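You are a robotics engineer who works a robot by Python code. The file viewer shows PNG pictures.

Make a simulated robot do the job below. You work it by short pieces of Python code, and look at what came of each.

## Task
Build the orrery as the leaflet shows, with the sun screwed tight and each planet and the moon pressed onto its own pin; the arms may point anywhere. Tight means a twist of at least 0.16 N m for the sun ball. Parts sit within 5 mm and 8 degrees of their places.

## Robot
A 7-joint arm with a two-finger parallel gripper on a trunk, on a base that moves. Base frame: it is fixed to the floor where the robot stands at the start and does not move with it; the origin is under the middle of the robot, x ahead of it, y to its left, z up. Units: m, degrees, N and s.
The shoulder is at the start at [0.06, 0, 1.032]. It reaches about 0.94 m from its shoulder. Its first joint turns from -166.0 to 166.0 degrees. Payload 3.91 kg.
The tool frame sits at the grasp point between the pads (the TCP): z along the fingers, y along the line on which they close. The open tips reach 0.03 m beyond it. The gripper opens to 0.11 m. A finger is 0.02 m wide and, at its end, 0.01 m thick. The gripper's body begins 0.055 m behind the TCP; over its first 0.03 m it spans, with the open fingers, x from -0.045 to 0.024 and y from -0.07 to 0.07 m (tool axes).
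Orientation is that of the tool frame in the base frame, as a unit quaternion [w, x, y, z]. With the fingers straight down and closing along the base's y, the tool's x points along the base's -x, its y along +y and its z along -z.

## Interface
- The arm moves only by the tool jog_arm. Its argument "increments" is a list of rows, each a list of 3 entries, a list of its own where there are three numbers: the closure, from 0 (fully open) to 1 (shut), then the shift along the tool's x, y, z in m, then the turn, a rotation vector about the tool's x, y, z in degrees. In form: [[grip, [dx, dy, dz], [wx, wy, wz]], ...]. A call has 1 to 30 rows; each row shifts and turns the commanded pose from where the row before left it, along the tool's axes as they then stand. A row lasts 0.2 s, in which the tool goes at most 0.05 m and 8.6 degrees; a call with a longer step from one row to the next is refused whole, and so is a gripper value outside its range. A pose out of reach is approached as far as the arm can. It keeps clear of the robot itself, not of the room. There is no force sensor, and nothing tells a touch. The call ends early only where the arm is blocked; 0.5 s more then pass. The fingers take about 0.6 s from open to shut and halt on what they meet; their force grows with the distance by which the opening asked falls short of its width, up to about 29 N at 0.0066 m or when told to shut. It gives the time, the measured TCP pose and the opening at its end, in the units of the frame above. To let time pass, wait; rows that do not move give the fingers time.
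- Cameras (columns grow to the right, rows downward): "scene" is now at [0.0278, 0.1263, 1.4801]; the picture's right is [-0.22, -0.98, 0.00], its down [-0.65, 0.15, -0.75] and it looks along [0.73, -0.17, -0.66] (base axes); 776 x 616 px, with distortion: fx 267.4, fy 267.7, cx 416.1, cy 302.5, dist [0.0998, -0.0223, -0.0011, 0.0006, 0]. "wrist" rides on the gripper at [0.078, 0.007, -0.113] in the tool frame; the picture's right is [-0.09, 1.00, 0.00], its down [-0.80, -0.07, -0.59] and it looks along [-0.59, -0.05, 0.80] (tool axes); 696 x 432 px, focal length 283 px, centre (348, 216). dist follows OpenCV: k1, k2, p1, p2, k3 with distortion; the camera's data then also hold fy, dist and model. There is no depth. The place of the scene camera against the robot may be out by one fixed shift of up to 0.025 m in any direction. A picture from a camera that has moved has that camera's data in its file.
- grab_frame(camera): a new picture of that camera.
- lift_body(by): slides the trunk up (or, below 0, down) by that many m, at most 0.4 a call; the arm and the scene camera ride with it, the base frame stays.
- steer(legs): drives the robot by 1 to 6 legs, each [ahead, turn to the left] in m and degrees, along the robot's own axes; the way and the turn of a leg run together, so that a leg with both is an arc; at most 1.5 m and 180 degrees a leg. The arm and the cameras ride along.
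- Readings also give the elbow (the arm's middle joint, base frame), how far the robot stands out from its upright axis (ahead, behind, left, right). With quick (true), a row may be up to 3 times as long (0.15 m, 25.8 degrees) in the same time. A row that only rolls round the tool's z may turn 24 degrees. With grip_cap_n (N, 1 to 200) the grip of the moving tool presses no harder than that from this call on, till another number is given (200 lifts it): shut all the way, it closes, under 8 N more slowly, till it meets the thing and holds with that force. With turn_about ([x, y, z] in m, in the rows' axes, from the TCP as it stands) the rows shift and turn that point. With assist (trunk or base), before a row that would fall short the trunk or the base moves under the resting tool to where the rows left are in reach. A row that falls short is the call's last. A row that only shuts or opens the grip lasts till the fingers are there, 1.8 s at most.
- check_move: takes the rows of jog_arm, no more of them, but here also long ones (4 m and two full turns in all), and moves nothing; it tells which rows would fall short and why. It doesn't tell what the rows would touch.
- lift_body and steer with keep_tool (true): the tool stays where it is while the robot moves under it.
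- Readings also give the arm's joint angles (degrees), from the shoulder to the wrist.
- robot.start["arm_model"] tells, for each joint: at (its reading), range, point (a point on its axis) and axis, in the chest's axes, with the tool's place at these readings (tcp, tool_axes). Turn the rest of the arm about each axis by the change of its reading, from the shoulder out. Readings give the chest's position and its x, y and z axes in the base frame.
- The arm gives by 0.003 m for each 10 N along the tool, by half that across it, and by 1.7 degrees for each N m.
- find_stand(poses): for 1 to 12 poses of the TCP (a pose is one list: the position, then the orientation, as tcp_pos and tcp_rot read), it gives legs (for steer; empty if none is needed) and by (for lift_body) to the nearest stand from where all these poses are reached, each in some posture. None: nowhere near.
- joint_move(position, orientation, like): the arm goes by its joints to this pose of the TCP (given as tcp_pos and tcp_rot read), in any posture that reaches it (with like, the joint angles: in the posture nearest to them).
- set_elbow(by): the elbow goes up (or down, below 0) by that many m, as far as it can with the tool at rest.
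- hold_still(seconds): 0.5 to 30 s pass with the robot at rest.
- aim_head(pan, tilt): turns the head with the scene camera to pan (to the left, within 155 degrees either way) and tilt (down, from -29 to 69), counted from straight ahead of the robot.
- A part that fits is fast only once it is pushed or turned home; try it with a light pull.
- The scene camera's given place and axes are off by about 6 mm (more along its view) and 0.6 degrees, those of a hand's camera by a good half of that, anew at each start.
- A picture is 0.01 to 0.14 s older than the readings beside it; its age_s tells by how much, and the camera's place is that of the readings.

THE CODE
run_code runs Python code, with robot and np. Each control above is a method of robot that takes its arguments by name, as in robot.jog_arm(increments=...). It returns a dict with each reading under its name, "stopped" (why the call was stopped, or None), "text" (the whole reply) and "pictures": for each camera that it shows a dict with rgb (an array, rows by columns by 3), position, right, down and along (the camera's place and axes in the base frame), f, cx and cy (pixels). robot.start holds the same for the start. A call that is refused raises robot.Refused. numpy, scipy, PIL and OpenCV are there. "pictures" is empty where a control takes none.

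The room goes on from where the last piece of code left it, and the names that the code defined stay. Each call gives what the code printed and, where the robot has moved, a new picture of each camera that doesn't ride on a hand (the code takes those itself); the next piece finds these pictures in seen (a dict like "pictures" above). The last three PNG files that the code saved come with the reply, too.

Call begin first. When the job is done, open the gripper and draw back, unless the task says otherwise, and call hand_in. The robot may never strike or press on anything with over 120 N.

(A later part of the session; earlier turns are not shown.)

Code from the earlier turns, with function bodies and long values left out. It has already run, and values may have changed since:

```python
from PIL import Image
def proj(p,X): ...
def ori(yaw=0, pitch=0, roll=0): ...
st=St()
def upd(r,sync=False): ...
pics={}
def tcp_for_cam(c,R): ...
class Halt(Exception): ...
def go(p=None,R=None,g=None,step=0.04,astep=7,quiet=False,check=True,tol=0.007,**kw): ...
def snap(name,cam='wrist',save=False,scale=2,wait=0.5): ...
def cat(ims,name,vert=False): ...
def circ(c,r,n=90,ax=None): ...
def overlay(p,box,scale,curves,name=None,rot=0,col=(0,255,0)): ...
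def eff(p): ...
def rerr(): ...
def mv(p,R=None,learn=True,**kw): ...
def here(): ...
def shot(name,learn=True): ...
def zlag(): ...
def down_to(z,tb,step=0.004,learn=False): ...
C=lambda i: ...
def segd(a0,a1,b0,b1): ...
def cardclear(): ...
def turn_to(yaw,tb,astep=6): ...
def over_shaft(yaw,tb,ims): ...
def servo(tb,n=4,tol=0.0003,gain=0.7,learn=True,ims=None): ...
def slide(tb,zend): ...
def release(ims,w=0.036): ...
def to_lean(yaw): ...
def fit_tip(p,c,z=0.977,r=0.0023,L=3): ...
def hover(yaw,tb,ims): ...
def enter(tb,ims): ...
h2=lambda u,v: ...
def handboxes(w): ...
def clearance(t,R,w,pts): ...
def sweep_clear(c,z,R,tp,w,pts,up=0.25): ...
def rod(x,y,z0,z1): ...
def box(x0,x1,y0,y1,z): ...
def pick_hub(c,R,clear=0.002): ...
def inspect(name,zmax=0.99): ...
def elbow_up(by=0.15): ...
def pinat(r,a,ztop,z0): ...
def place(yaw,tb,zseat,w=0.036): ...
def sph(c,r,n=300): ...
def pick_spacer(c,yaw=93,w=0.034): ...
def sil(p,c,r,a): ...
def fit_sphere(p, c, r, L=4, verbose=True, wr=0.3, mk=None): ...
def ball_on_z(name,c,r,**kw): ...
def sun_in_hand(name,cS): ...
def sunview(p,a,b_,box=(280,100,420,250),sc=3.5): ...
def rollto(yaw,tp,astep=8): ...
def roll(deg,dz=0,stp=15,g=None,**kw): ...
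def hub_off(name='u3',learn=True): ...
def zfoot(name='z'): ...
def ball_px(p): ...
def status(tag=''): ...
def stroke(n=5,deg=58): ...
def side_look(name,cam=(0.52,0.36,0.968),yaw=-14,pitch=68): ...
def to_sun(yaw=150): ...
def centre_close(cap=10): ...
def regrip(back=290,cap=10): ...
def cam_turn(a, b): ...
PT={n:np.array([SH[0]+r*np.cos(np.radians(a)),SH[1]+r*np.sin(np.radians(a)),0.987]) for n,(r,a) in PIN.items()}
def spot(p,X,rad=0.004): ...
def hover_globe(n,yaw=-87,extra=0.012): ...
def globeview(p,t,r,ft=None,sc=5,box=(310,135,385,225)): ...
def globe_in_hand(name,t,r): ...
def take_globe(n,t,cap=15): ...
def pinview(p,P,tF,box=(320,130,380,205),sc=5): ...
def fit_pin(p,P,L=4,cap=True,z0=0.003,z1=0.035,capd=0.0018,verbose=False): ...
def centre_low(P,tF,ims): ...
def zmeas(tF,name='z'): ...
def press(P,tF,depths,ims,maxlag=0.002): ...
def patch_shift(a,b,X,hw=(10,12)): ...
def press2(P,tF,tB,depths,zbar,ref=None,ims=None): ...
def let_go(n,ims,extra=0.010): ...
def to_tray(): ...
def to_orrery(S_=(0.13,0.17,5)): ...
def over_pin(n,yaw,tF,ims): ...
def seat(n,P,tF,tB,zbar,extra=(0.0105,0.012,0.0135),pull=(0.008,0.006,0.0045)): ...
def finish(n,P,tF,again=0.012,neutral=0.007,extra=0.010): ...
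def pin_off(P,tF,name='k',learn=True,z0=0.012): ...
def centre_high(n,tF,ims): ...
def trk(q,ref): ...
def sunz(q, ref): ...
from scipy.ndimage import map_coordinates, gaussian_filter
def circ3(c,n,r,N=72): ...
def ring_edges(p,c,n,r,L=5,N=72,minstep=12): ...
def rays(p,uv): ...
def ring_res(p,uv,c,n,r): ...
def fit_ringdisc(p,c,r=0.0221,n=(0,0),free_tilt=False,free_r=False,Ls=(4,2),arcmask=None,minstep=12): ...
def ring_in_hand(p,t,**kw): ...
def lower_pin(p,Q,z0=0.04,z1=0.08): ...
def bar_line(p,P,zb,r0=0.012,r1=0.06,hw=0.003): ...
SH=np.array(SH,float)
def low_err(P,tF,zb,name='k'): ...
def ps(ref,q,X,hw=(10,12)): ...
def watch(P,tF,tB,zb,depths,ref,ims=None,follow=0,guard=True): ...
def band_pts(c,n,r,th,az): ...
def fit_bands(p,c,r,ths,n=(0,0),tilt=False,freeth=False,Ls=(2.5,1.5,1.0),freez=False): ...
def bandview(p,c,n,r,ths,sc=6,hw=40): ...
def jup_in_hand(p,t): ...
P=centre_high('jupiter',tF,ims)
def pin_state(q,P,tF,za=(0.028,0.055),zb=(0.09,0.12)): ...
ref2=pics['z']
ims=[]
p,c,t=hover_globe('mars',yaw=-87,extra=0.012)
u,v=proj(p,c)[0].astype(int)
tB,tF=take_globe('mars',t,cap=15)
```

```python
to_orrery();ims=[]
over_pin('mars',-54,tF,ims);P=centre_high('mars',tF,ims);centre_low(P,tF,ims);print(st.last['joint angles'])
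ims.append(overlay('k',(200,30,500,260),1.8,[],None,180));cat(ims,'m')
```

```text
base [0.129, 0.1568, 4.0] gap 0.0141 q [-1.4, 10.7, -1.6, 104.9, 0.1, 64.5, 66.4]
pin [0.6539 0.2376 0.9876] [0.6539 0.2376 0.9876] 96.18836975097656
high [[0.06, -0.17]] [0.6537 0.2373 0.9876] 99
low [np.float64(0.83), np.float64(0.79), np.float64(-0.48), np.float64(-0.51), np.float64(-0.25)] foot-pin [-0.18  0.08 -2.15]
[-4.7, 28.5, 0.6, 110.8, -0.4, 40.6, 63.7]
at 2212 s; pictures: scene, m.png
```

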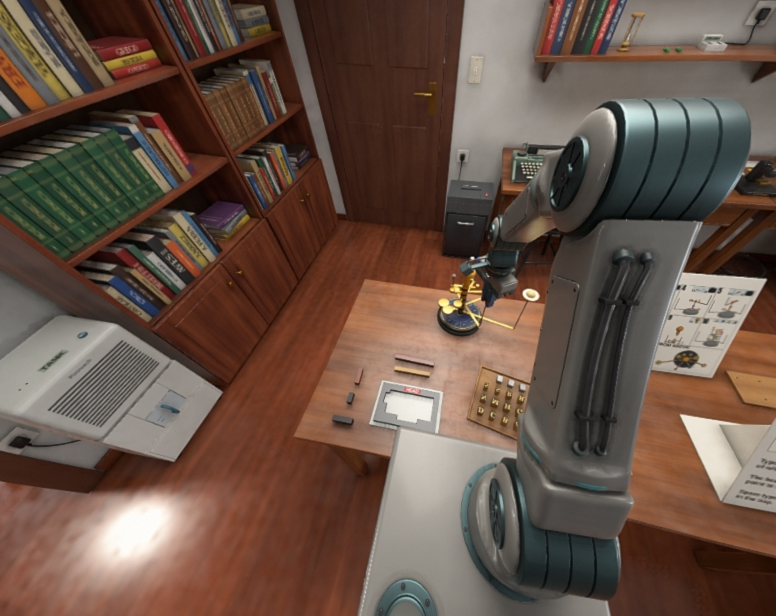

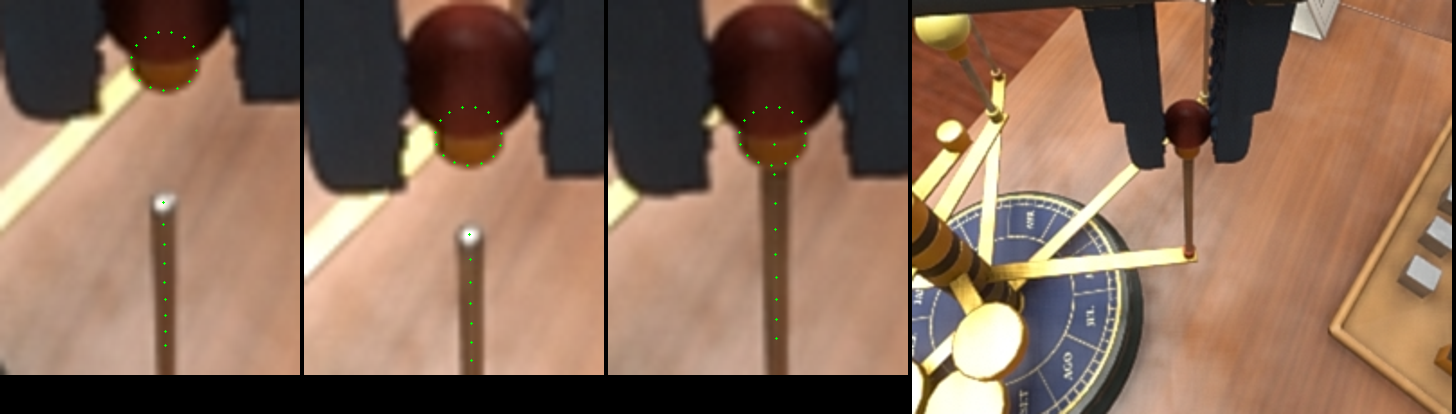

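```python
def watch(P,tF,tB,zb,depths,ref,ims=None,follow=0,guard=True):
    er=eff(ref)
    for d in depths:
        down_to(P[2]-d,tF,0.0015);zf=zmeas(tF);q=pics['z']
        sg=ps(ref,q,er['tcp']+er['tR']@((tB+tF)/2-[0,0,0.004]),(7,15))
        print('cmd %.1f in %.1f'%(d*1e3,(P[2]-zf)*1e3),'globe',sg,'collar',ps(ref,q,[P[0],P[1],zb],(8,8)),'hub',ps(ref,q,SH[:2].tolist()+[0.815],(14,14)),np.round(rerr(),2),st.last['finger_gap'])
        if ims is not None: ims.append(overlay('z',(330,95,362,215),4,[],None,180))
        if guard and d<0.005 and (abs(np.array(sg)).max()>1.2 or zf-(P[2]-d)>0.0022): raise Halt('not entering')
ZM=dict(za=(0.015,0.04),zb=(0.07,0.095))
snap('z');ref=pics['z'];ims=[];print(pin_state(ref,P,tF,**ZM))
try:
    for d in (0.0,0.0015,0.003,0.0045,0.006,0.0075):
        watch(P,tF,tB,0.878,(d,),ref,ims);print('    ',pin_state(pics['z'],P,tF,**ZM))
finally: cat(ims,'m')
ims=[];ref2=pics['z']
for d in (0.009,0.0105,0.012,0.013,0.010,0.008):
    watch(P,tF,tB,0.878,(d,),ref2,ims);print('    ',pin_state(pics['z'],P,tF,**ZM))
cat(ims,'m2')
```

```text
pin y upper -0.23 lower -0.24 tilt -0.00
cmd 0.0 in -0.5 globe [0.13, -0.02] collar [-0.18, 0.72] hub [0.65, 0.73] [-0.21 -0.15  0.  ] 0.0141
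     pin y upper -0.29 lower -0.27 tilt 0.02
cmd 1.5 in 2.0 globe [0.06, -0.01] collar [-0.04, 2.13] hub [1.33, 2.17] [-0.05 -0.1   0.  ] 0.0141
     pin y upper -0.18 lower -0.33 tilt -0.16
cmd 3.0 in 2.8 globe [0.05, -0.01] collar [-0.15, 2.01] hub [1.57, 1.76] [-0.15 -0.05  0.  ] 0.0141
     pin y upper -0.12 lower -0.29 tilt -0.18
cmd 4.5 in 4.3 globe [0.05, 0.05] collar [-0.26, 2.6] hub [2.05, 2.21] [-0.21 -0.15  0.  ] 0.0141
     pin y upper -0.21 lower -0.31 tilt -0.10
cmd 6.0 in 5.6 globe [0.04, 0.01] collar [-0.19, 3.05] hub [2.57, 2.65] [-0.21 -0.15  0.  ] 0.0141
     pin y upper -0.26 lower -0.41 tilt -0.16
cmd 7.5 in 8.4 globe [0.06, -0.04] collar [0.36, 3.35] hub [4.08, 3.62] [-0.21 -0.15  0.  ] 0.0141
     pin y upper 0.12 lower 0.17 tilt 0.04
cmd 9.0 in 8.6 globe [0.02, 0.03] collar [0.03, 0.32] hub [0.14, 0.39] [-0.21 -0.15  0.  ] 0.0141
     pin y upper -0.00 lower 0.03 tilt 0.03
cmd 10.5 in 10.3 globe [0.02, 0.02] collar [1.05, -0.13] hub [1.78, 0.44] [-0.05 -0.1   0.  ] 0.0141
     pin y upper 0.05 lower 0.65 tilt 0.63
cmd 12.0 in 10.8 globe [-0.05, 0.01] collar [1.59, -0.16] hub [2.43, 0.06] [-0.05 -0.1   0.  ] 0.0141
     pin y upper 0.08 lower 0.88 tilt 0.83
cmd 13.0 in 11.4 globe [0.21, -0.01] collar [nan, nan] hub [4.06, -0.02] [ 0.2 -0.1  0.1] 0.0141
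     pin y upper 0.41 lower 1.37 tilt 1.00
cmd 10.0 in 9.1 globe [0.08, 0.06] collar [1.5, 0.07] hub [1.92, -0.3] [ 0.2 -0.1  0.1] 0.0141
     pin y upper 0.18 lower 0.64 tilt 0.48
cmd 8.0 in 9.2 globe [0.02, 0.04] collar [0.76, -0.16] hub [1.04, -0.53] [-0.05 -0.1   0.  ] 0.0141
     pin y upper 0.07 lower 0.40 tilt 0.35
at 2225 s; pictures: scene, m.png, m2.png
```

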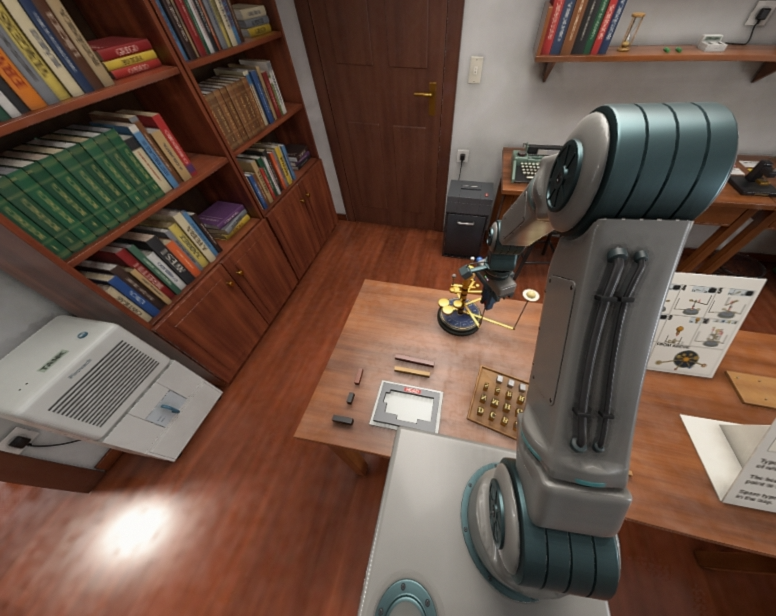

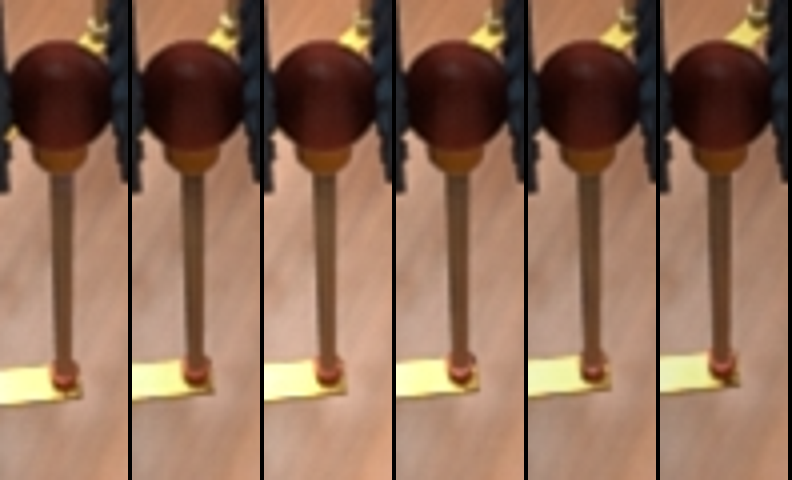

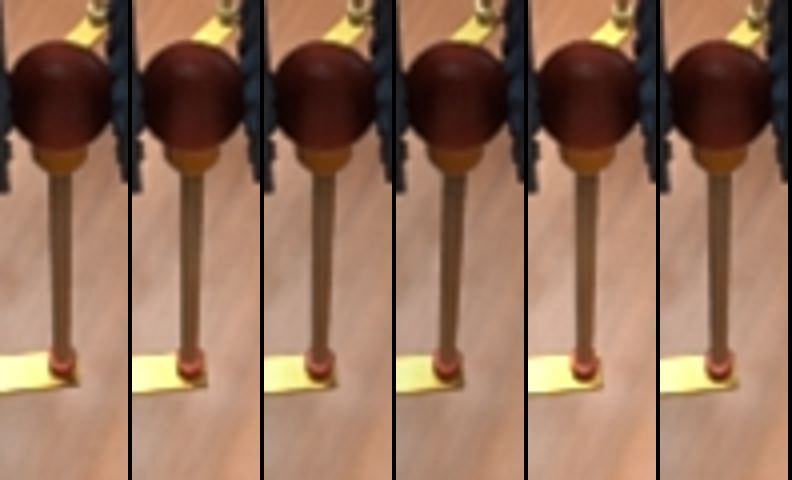

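```python
for d in (0.007,0.0062,0.0055,0.0048):
    watch(P,tF,tB,0.878,(d,),ref2,None,guard=False);s_=pin_state(pics['z'],P,tF,**ZM);print('    ',s_)
    if float(s_.split()[-1])<-0.5: break
for d in (0.007,0.0087):
    watch(P,tF,tB,0.878,(d,),ref2,None,guard=False);print('    ',pin_state(pics['z'],P,tF,**ZM))
```

```text
cmd 7.0 in 8.1 globe [-0.05, 0.15] collar [-0.14, -0.15] hub [0.05, -0.57] [-0.05 -0.1   0.  ] 0.0141
     pin y upper -0.03 lower -0.18 tilt -0.16
cmd 6.2 in 7.6 globe [-0.13, 0.11] collar [-0.57, -0.16] hub [-0.5, -0.6] [-0.05 -0.1   0.  ] 0.0141
     pin y upper -0.14 lower -0.41 tilt -0.28
cmd 5.5 in 7.3 globe [-0.25, 0.03] collar [-0.96, -0.17] hub [-0.98, -0.65] [-0.05 -0.1   0.  ] 0.0141
     pin y upper -0.27 lower -0.79 tilt -0.54
cmd 7.0 in 8.0 globe [-0.19, 0.04] collar [-0.37, -0.03] hub [-0.29, -0.53] [-0.15 -0.05  0.  ] 0.0141
     pin y upper -0.13 lower -0.26 tilt -0.14
cmd 8.7 in 8.2 globe [-0.27, 0.11] collar [-0.12, -0.13] hub [0.31, 0.12] [-0.15 -0.05  0.  ] 0.0141
     pin y upper -0.04 lower 0.00 tilt 0.04
at 2230 s; pictures: scene
```

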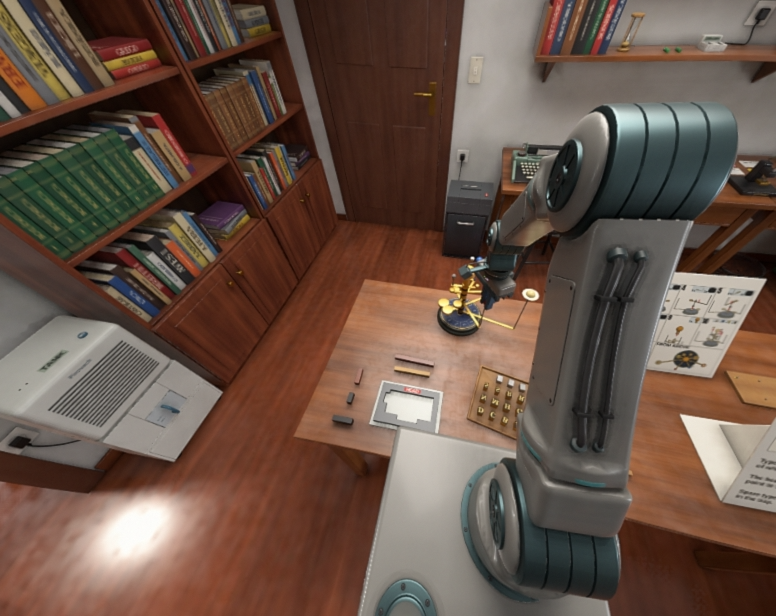

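```python
ims=[];let_go('mars',ims,0.012);cat(ims,'m2')
go([st.p[0],st.p[1],1.17],quiet=True)
mv([0.76,0.25,1.19],ori(0,0),g=0,astep=8);p=shot('fin_top')
Image.fromarray(p['rgb']).rotate(180).resize((1392,864),Image.BICUBIC).save('m.png')
```

```text
gap 0.0279
at 2239 s; pictures: scene, m2.png, m.png
```

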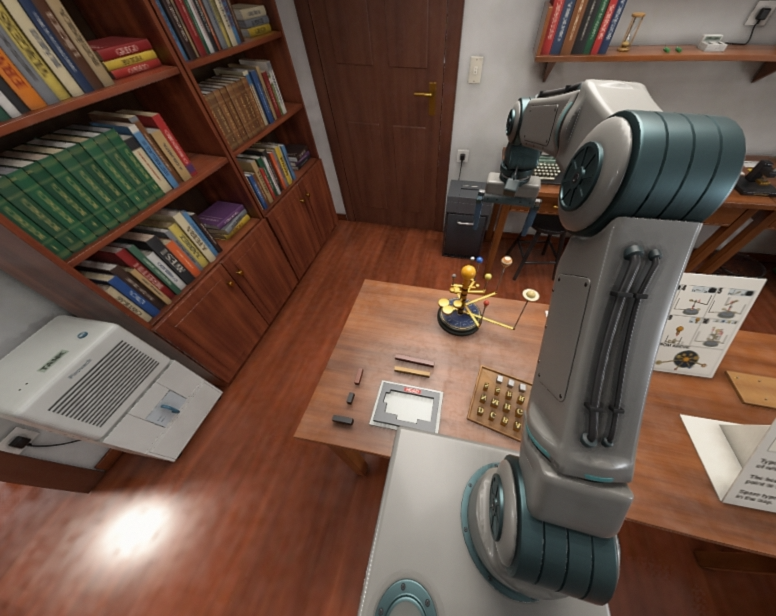

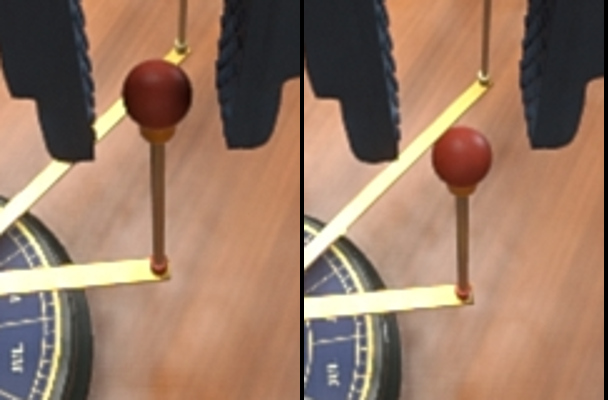

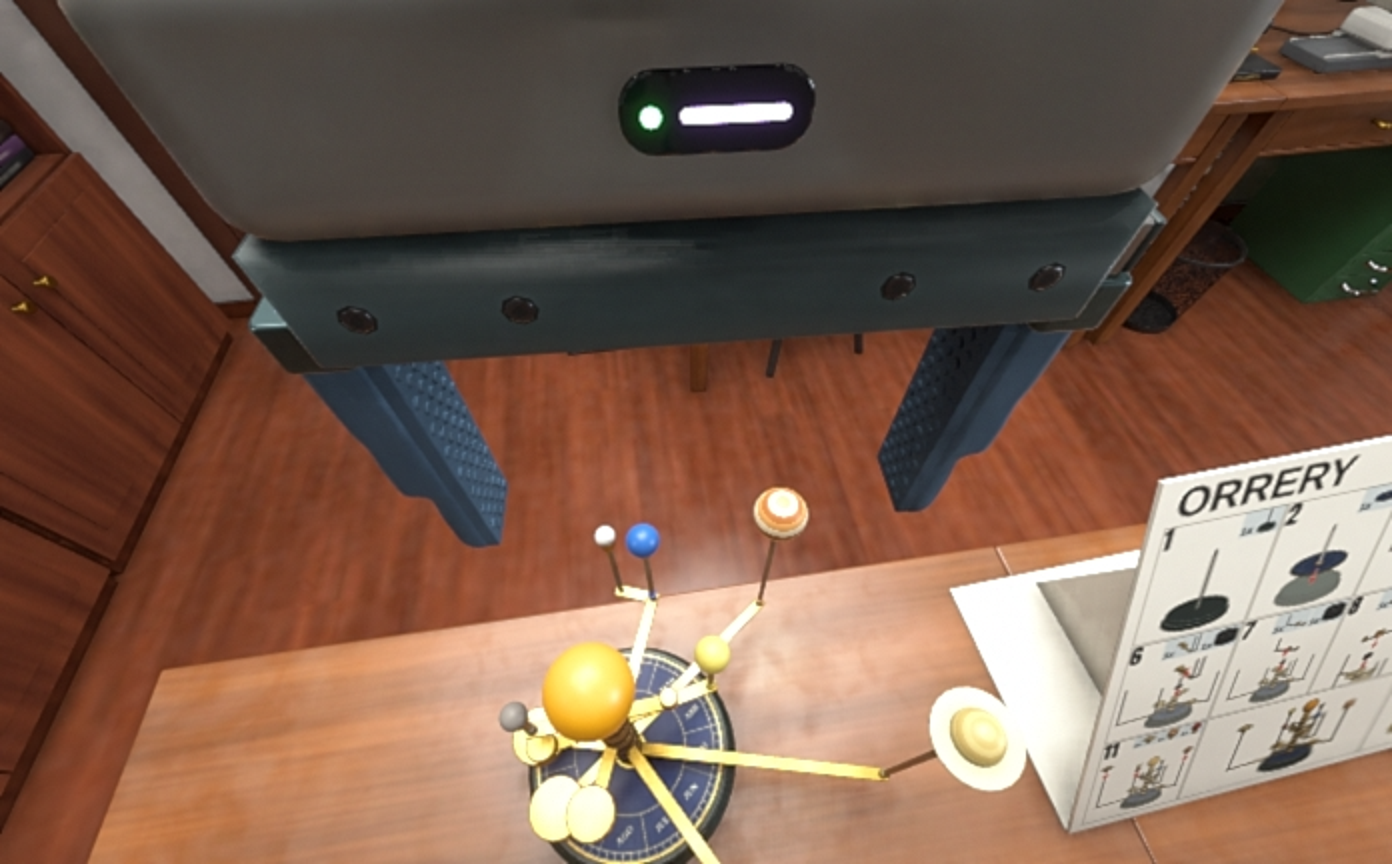

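```python
p=side_look('fin_side',cam=(0.50,0.40,0.975),yaw=-26)
im=Image.fromarray(p['rgb']).rotate(180);im.resize((1392,864),Image.BICUBIC).save('m.png')
im.crop((150,150,560,432)).resize((1435,987),Image.BICUBIC).save('m2.png')
print(st.last['joint angles'],st.mp)
```

```text
[-36.5, 40.3, 4.7, 131.3, -106.5, 68.4, 170.3] [0.6164 0.3351 1.0037]
at 2244 s; pictures: scene, m.png, m2.png
```

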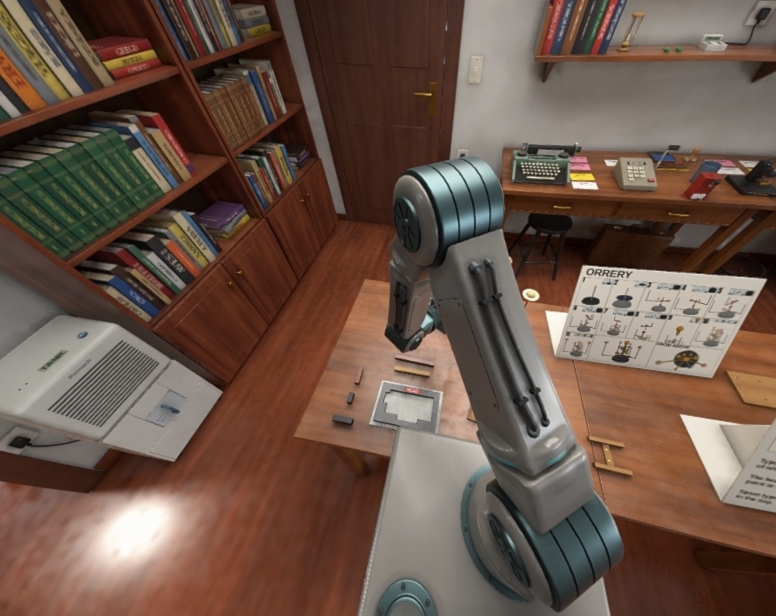

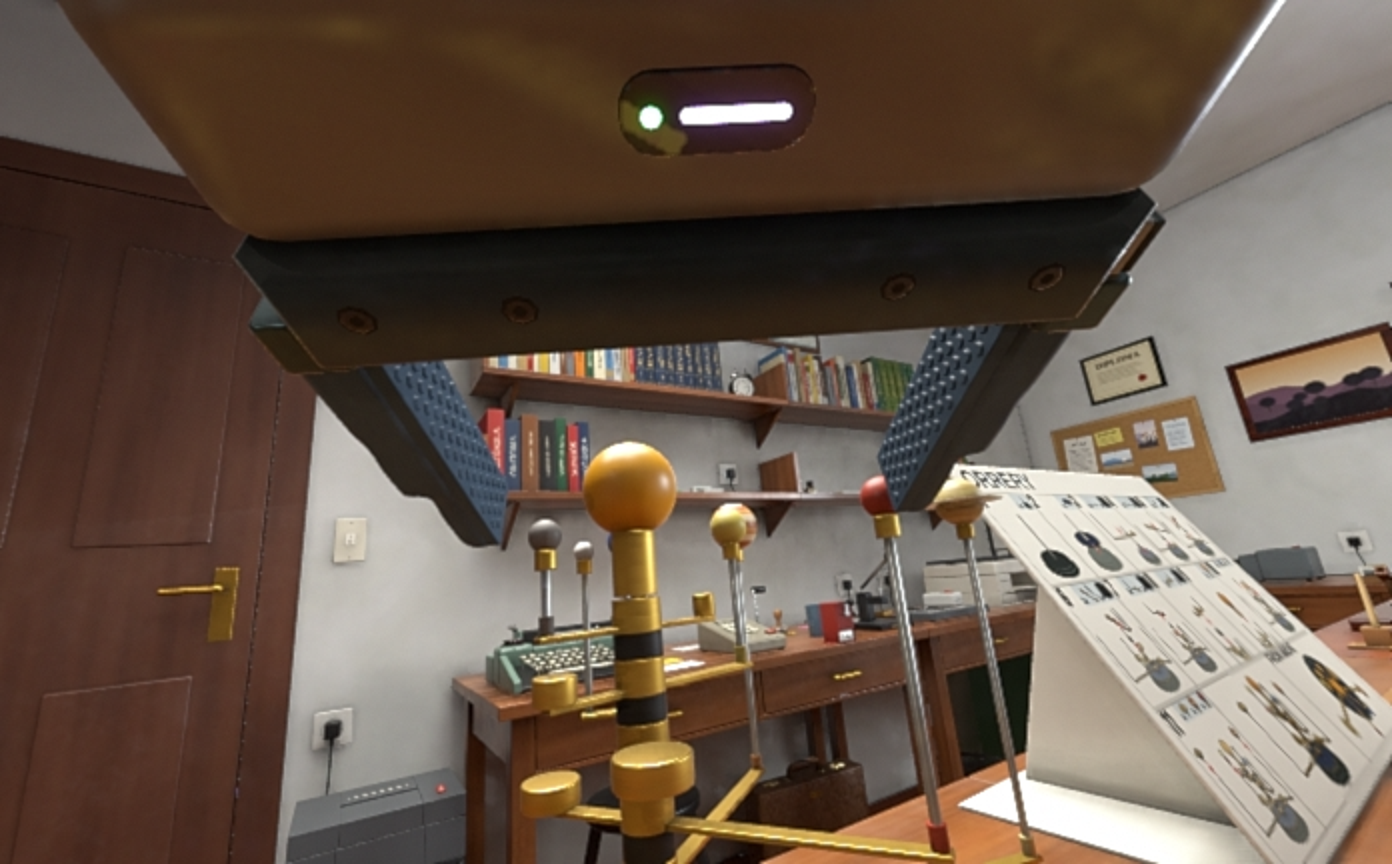

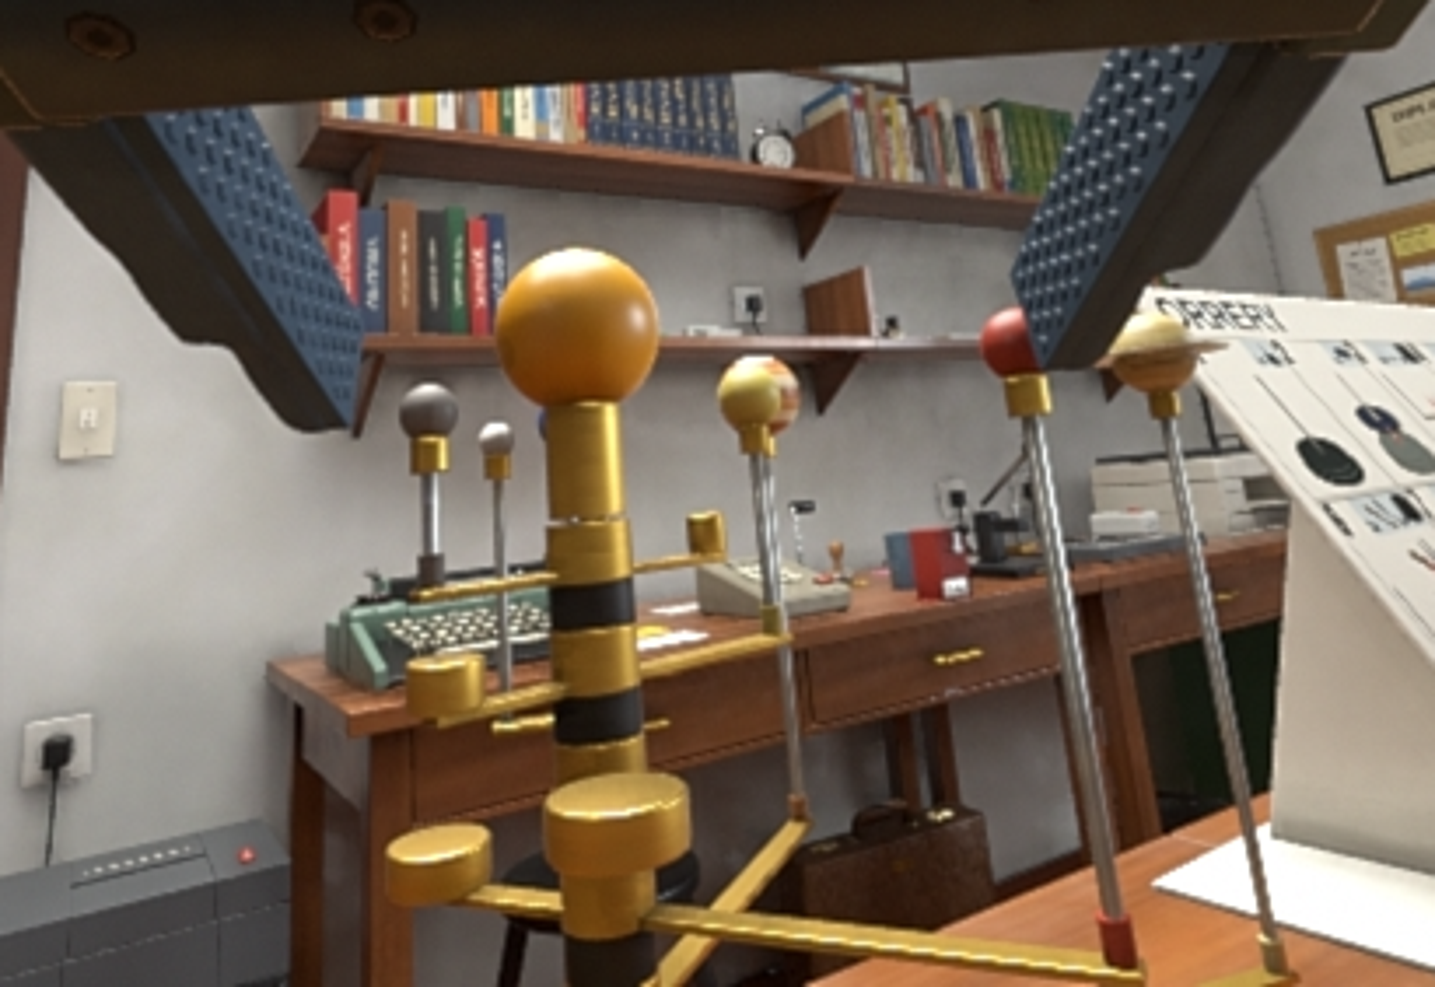

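```python
p=pics['fin_side']
for n,Pp in PT.items():
    Pp=np.array(Pp);v=Pp-p['position'];v[2]=0;v/=np.linalg.norm(v);lat=np.array([-v[1],v[0],0])
    zs=np.arange(0.972,0.986,0.0001);img=p['rgb'].astype(float);ch=img[...,0]-img[...,2]
    pr=np.mean([map_coordinates(ch,proj(p,np.c_[np.full(len(zs),Pp[0]),np.full(len(zs),Pp[1]),zs]+lat*o-v*0.002)[:,::-1].T,order=1) for o in np.linspace(-0.002,0.002,5)],0)
    g=np.gradient(gaussian_filter(pr,4));print(n,np.round(Pp,4),'foot z %.4f'%zs[g.argmax()],round(g.max(),1))
overlay(p,(170,100,460,230),5,[circ(np.r_[PT[n][:2],0.9795],0.004,8) for n in PT],'m',180)
R=st.R.copy();mv(here()-R[:,2]*0.04+[0,0,0.10],R);go([0.55,0.33,1.18],ori(0,10),quiet=True,astep=8);print(st.last['joint angles'])
```

```text
saturn [0.7107 0.1206 0.9869] foot z 0.9796 1.6
jupiter [0.8334 0.1939 0.988 ] foot z 0.9801 1.7
mars [0.6539 0.2376 0.9876] foot z 0.9795 2.8
earth [0.827  0.2774 0.9875] foot z 0.9778 0.0
moon [0.8345 0.3001 0.9873] foot z 0.9788 1.8
venus [0.7601 0.243  0.9876] foot z 0.9791 1.9
mercury [0.7375 0.344  0.9872] foot z 0.9791 3.1
[-18.3, 1.7, 4.8, 119.5, -5.9, 50.0, 30.6]
at 2247 s; pictures: scene, m.png
```

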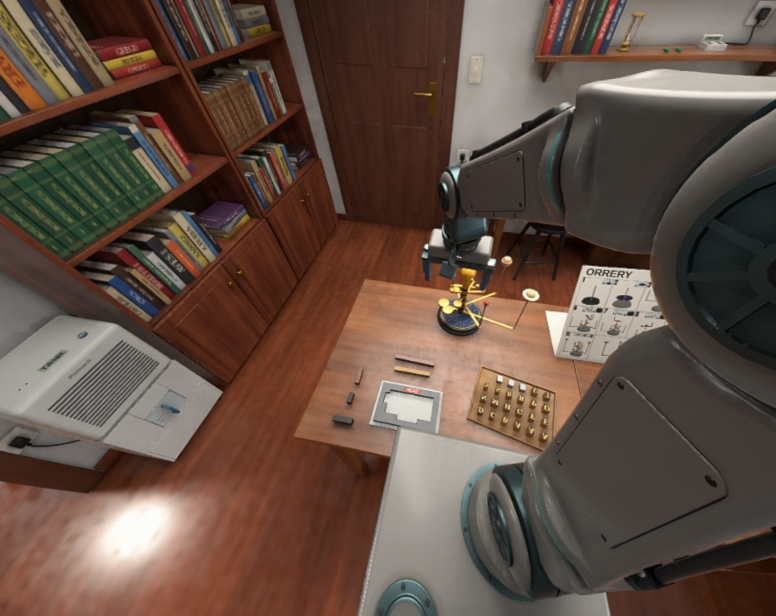

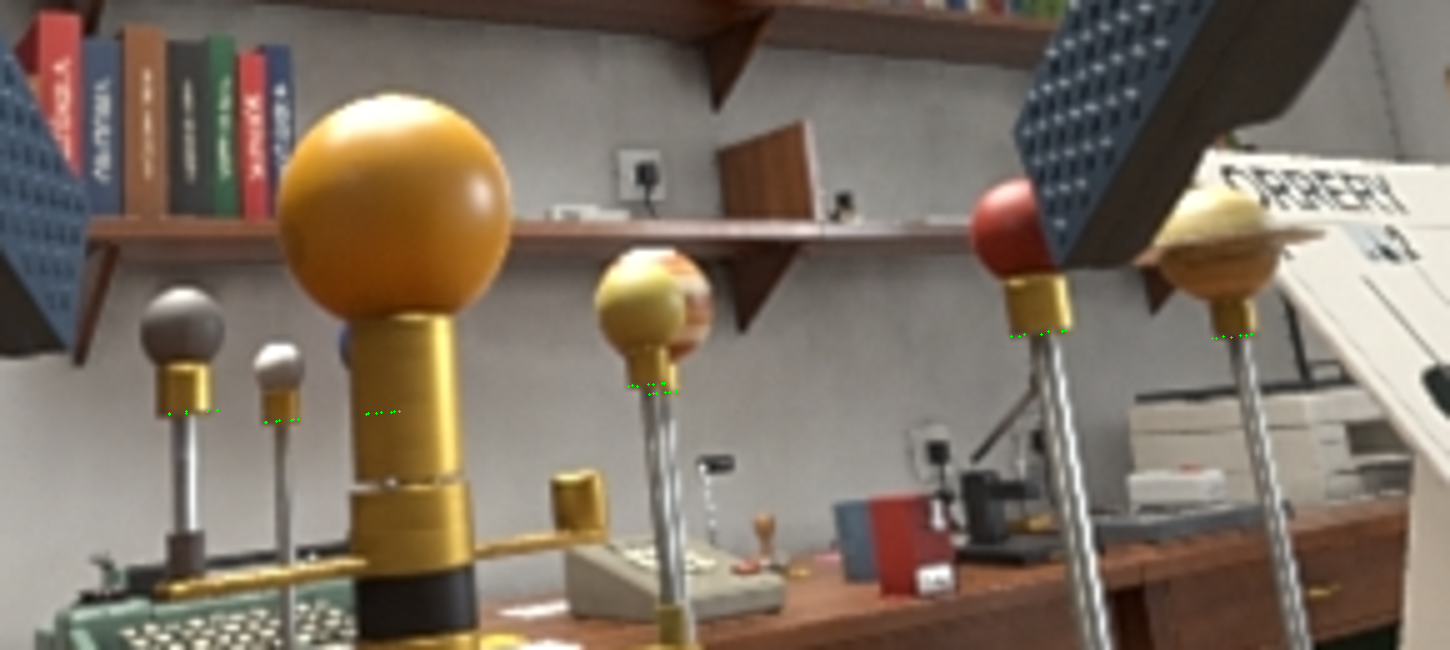

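```python
R=ori(0,55);t=tcp_for_cam((0.47,0.27,1.03),R);print(t)
mv(t+[0,0,0.08],R);mv(t,R);p=shot('fin_side2')
n='earth';Pp=np.array(PT[n])
im=overlay(p,(170,20,520,260),4,[circ(np.r_[PT[n][:2],0.9795],0.004,8) for n in PT],'m',180)
Image.fromarray(p['rgb']).rotate(180).resize((1392,864),Image.BICUBIC).save('m2.png');print(st.last['joint angles'])
```

```text
[0.6073 0.2622 1.029 ]
Traceback (most recent call last):
  File "code167", line 2, in <module>
    mv(t+[0,0,0.08],R);mv(t,R);p=shot('fin_side2')
                       ~~^^^^^
  File "code50", line 8, in mv
    r=go(p-st.b,R,quiet=True,**kw)
  File "code18", line 9, in go
    if 'every row is in reach' not in c['text']: raise Halt('check: '+c['text'])
                                                 ^^^^^^^^^^^^^^^^^^^^^^^^^^^^^^^
Halt: check: would fall short: row 1, 2, 3 (row 1: joint 4 at its end (1 is at the shoulder); short by 0.027 m and 0.0 degrees; the last pose is in reach with the trunk moved by -0.1 m; with assist the robot looks for a place from which the rows are in reach)
at 2250 s; pictures: scene
```

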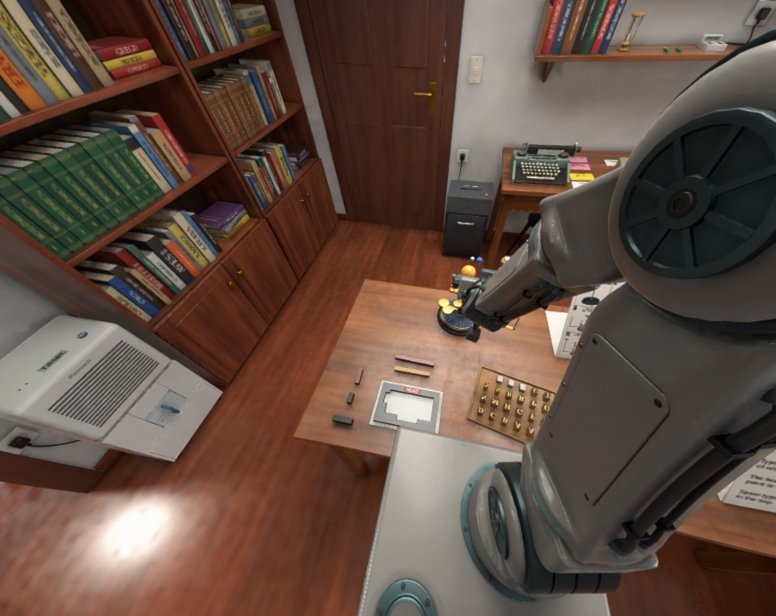

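```python
p=shot('fin_side2')
im=overlay(p,(180,0,520,220),4.2,[circ(np.r_[PT[n][:2],0.9795],0.004,8) for n in PT],'m',180)
Image.fromarray(p['rgb']).rotate(180).resize((1392,864),Image.BICUBIC).save('m2.png');print(st.last['joint angles'],st.mp)
```

```text
[-12.5, 7.4, 5.3, 146.7, -144.5, 32.1, 161.4] [0.6089 0.2641 1.1104]
at 2250 s; pictures: scene, m.png, m2.png
```

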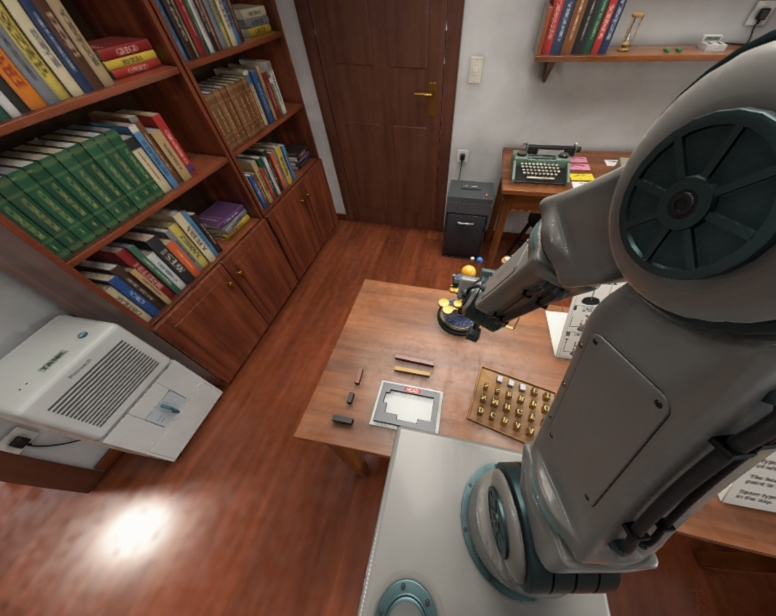

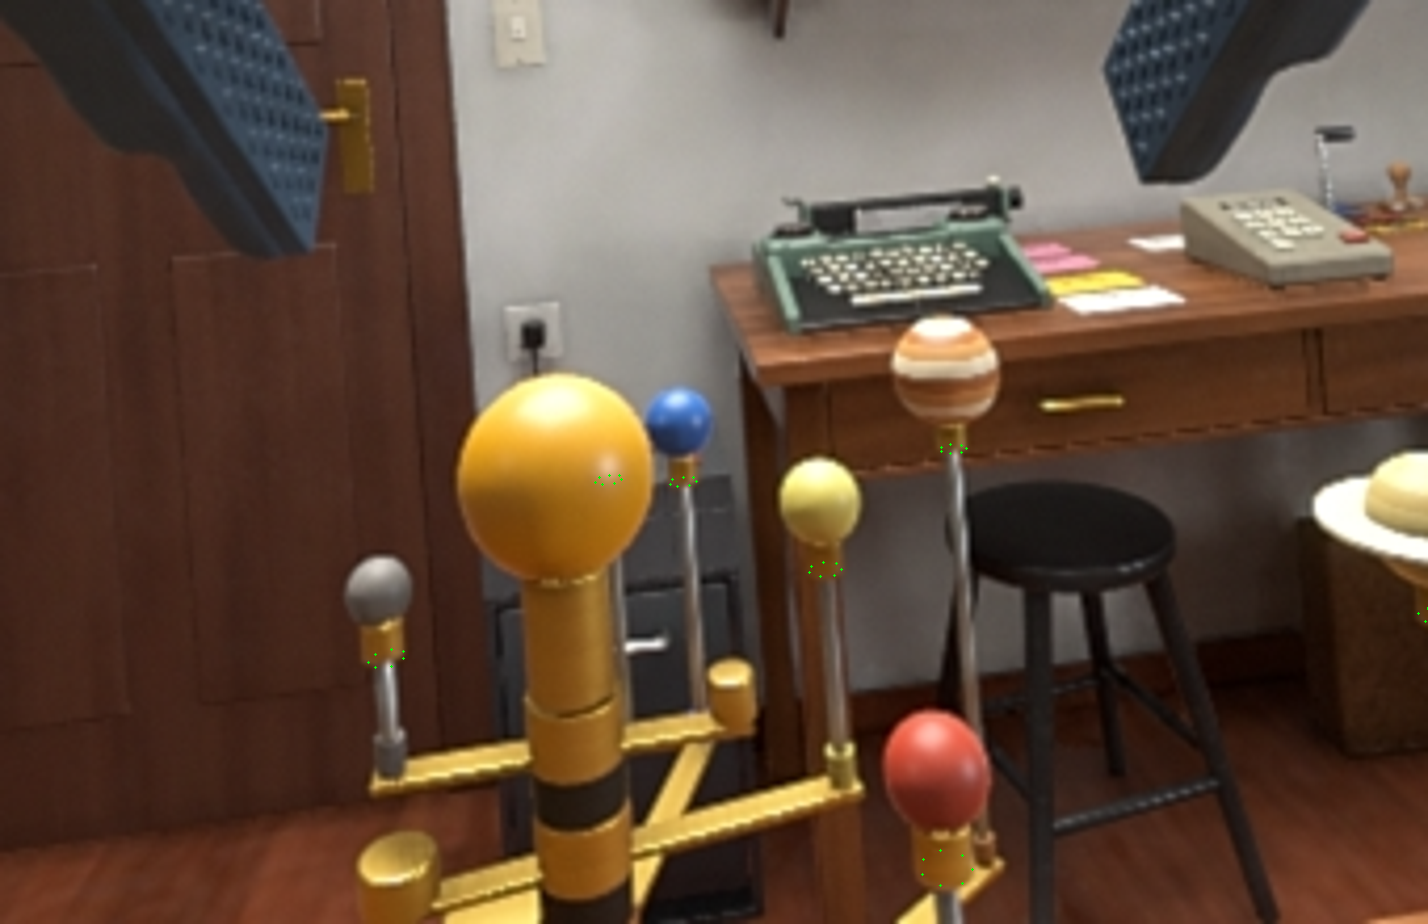

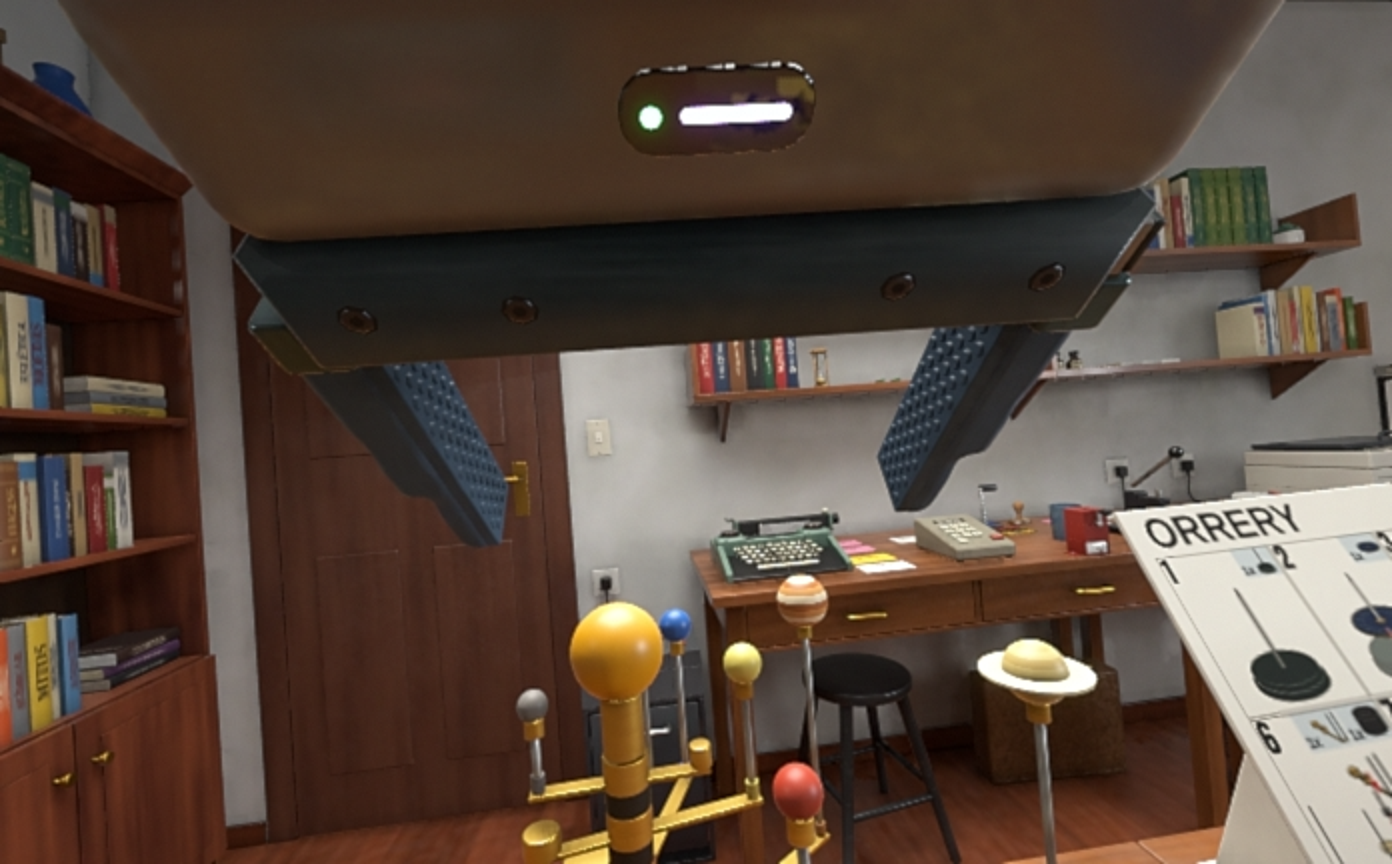

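```python
go([0.58,0.33,1.20],ori(0,10),quiet=True,astep=8,g=0)
go([0.50,0.42,1.25],ori(10,0),quiet=True,astep=8,g=0)
upd(robot.hold_still(seconds=5));print(st.last['finger_gap'],st.mp,st.last['joint angles'])
Image.fromarray(robot.start['pictures']['scene']['rgb']).resize((1164,924),Image.BICUBIC).save('m.png')
s_=robot.grab_frame(camera='scene')['pictures']['scene'];Image.fromarray(s_['rgb']).crop((280,220,776,520)).resize((1488,900),Image.BICUBIC).save('m2.png')
```

```text
0.1098 [0.5006 0.4221 1.253 ] [-23.8, 3.6, 12.3, 104.7, -0.9, 71.6, 30.5]
at 2259 s; pictures: scene, m.png, m2.png
```

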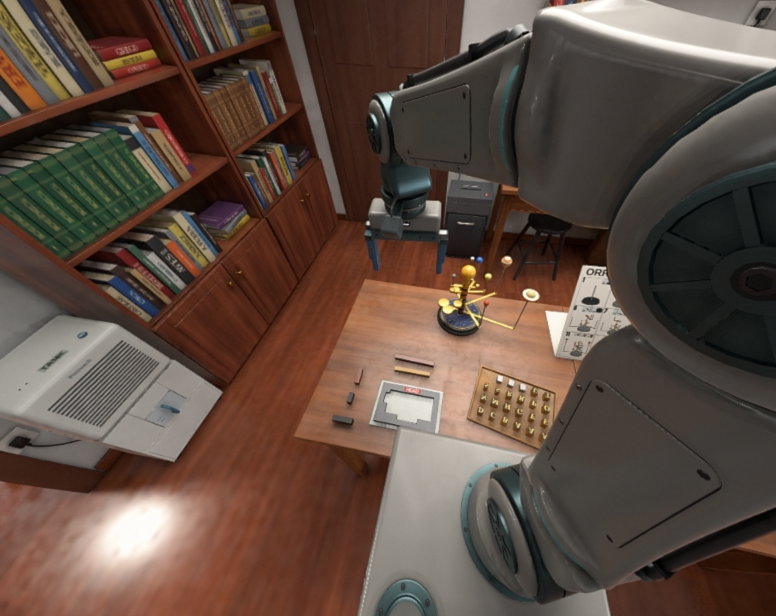

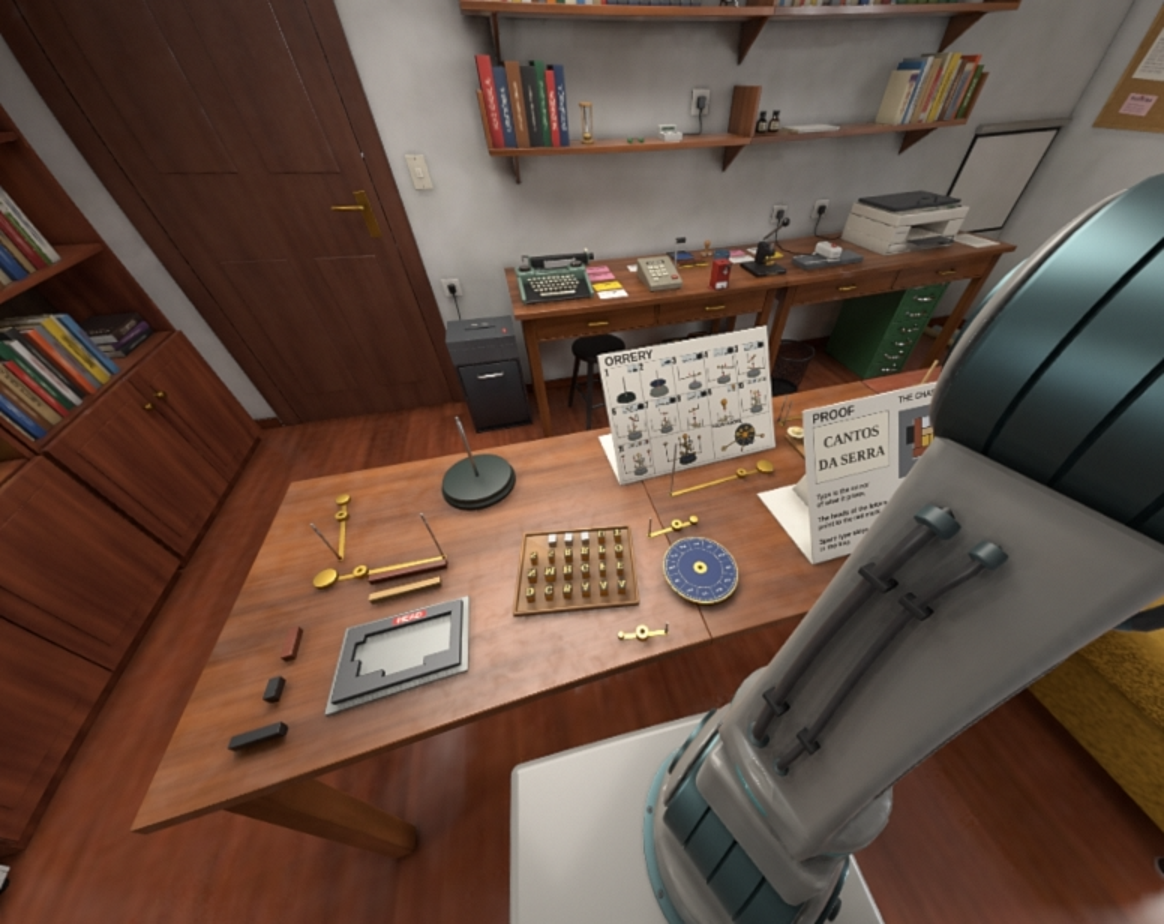

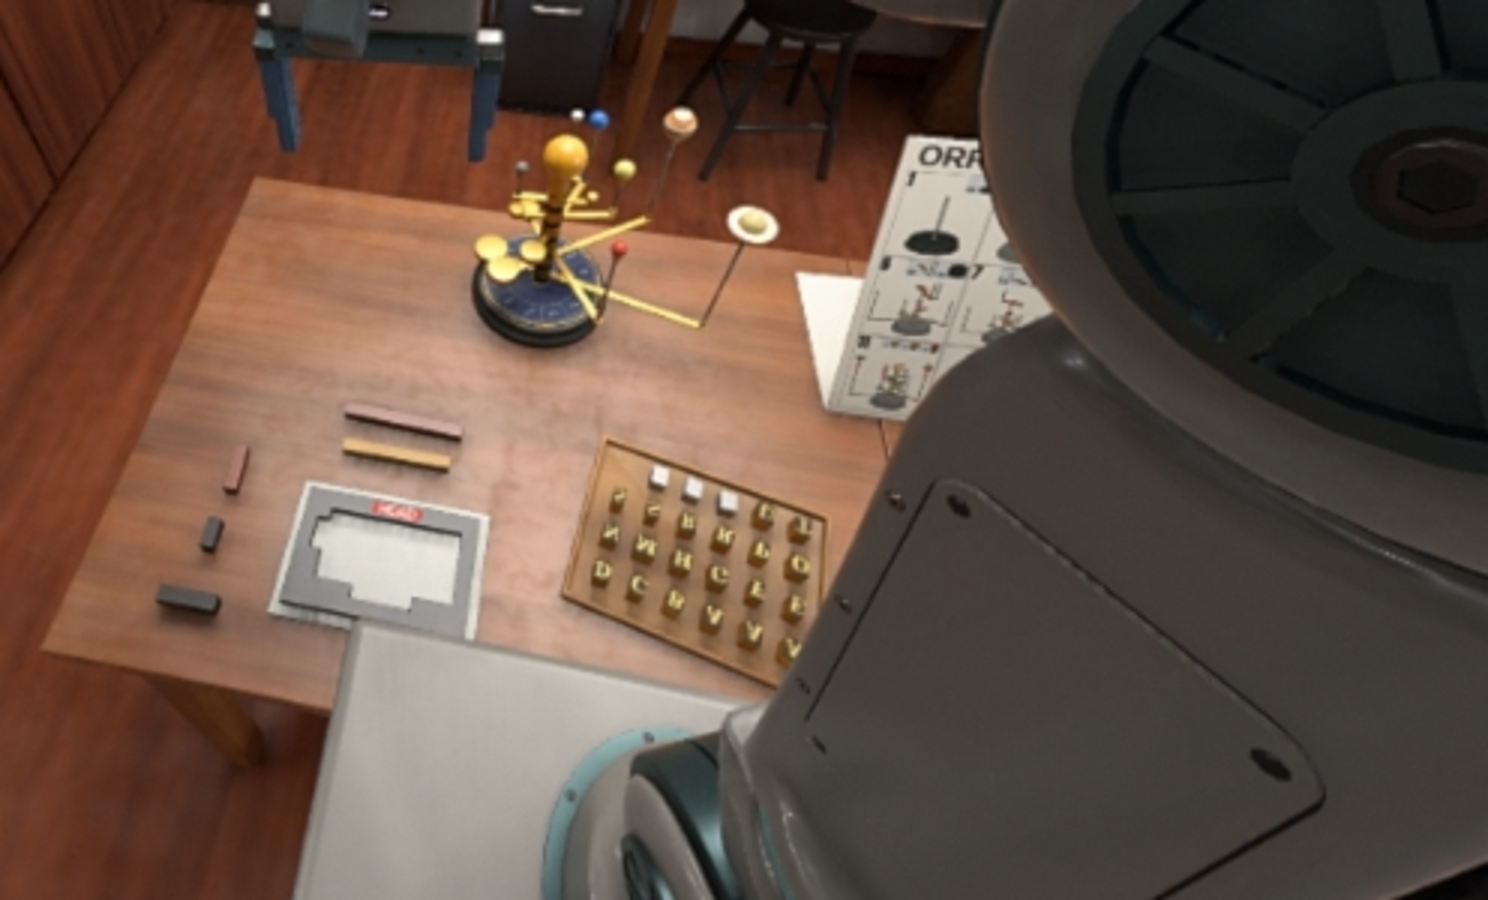

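Request:
hand_in()

```text
Handed in.
```

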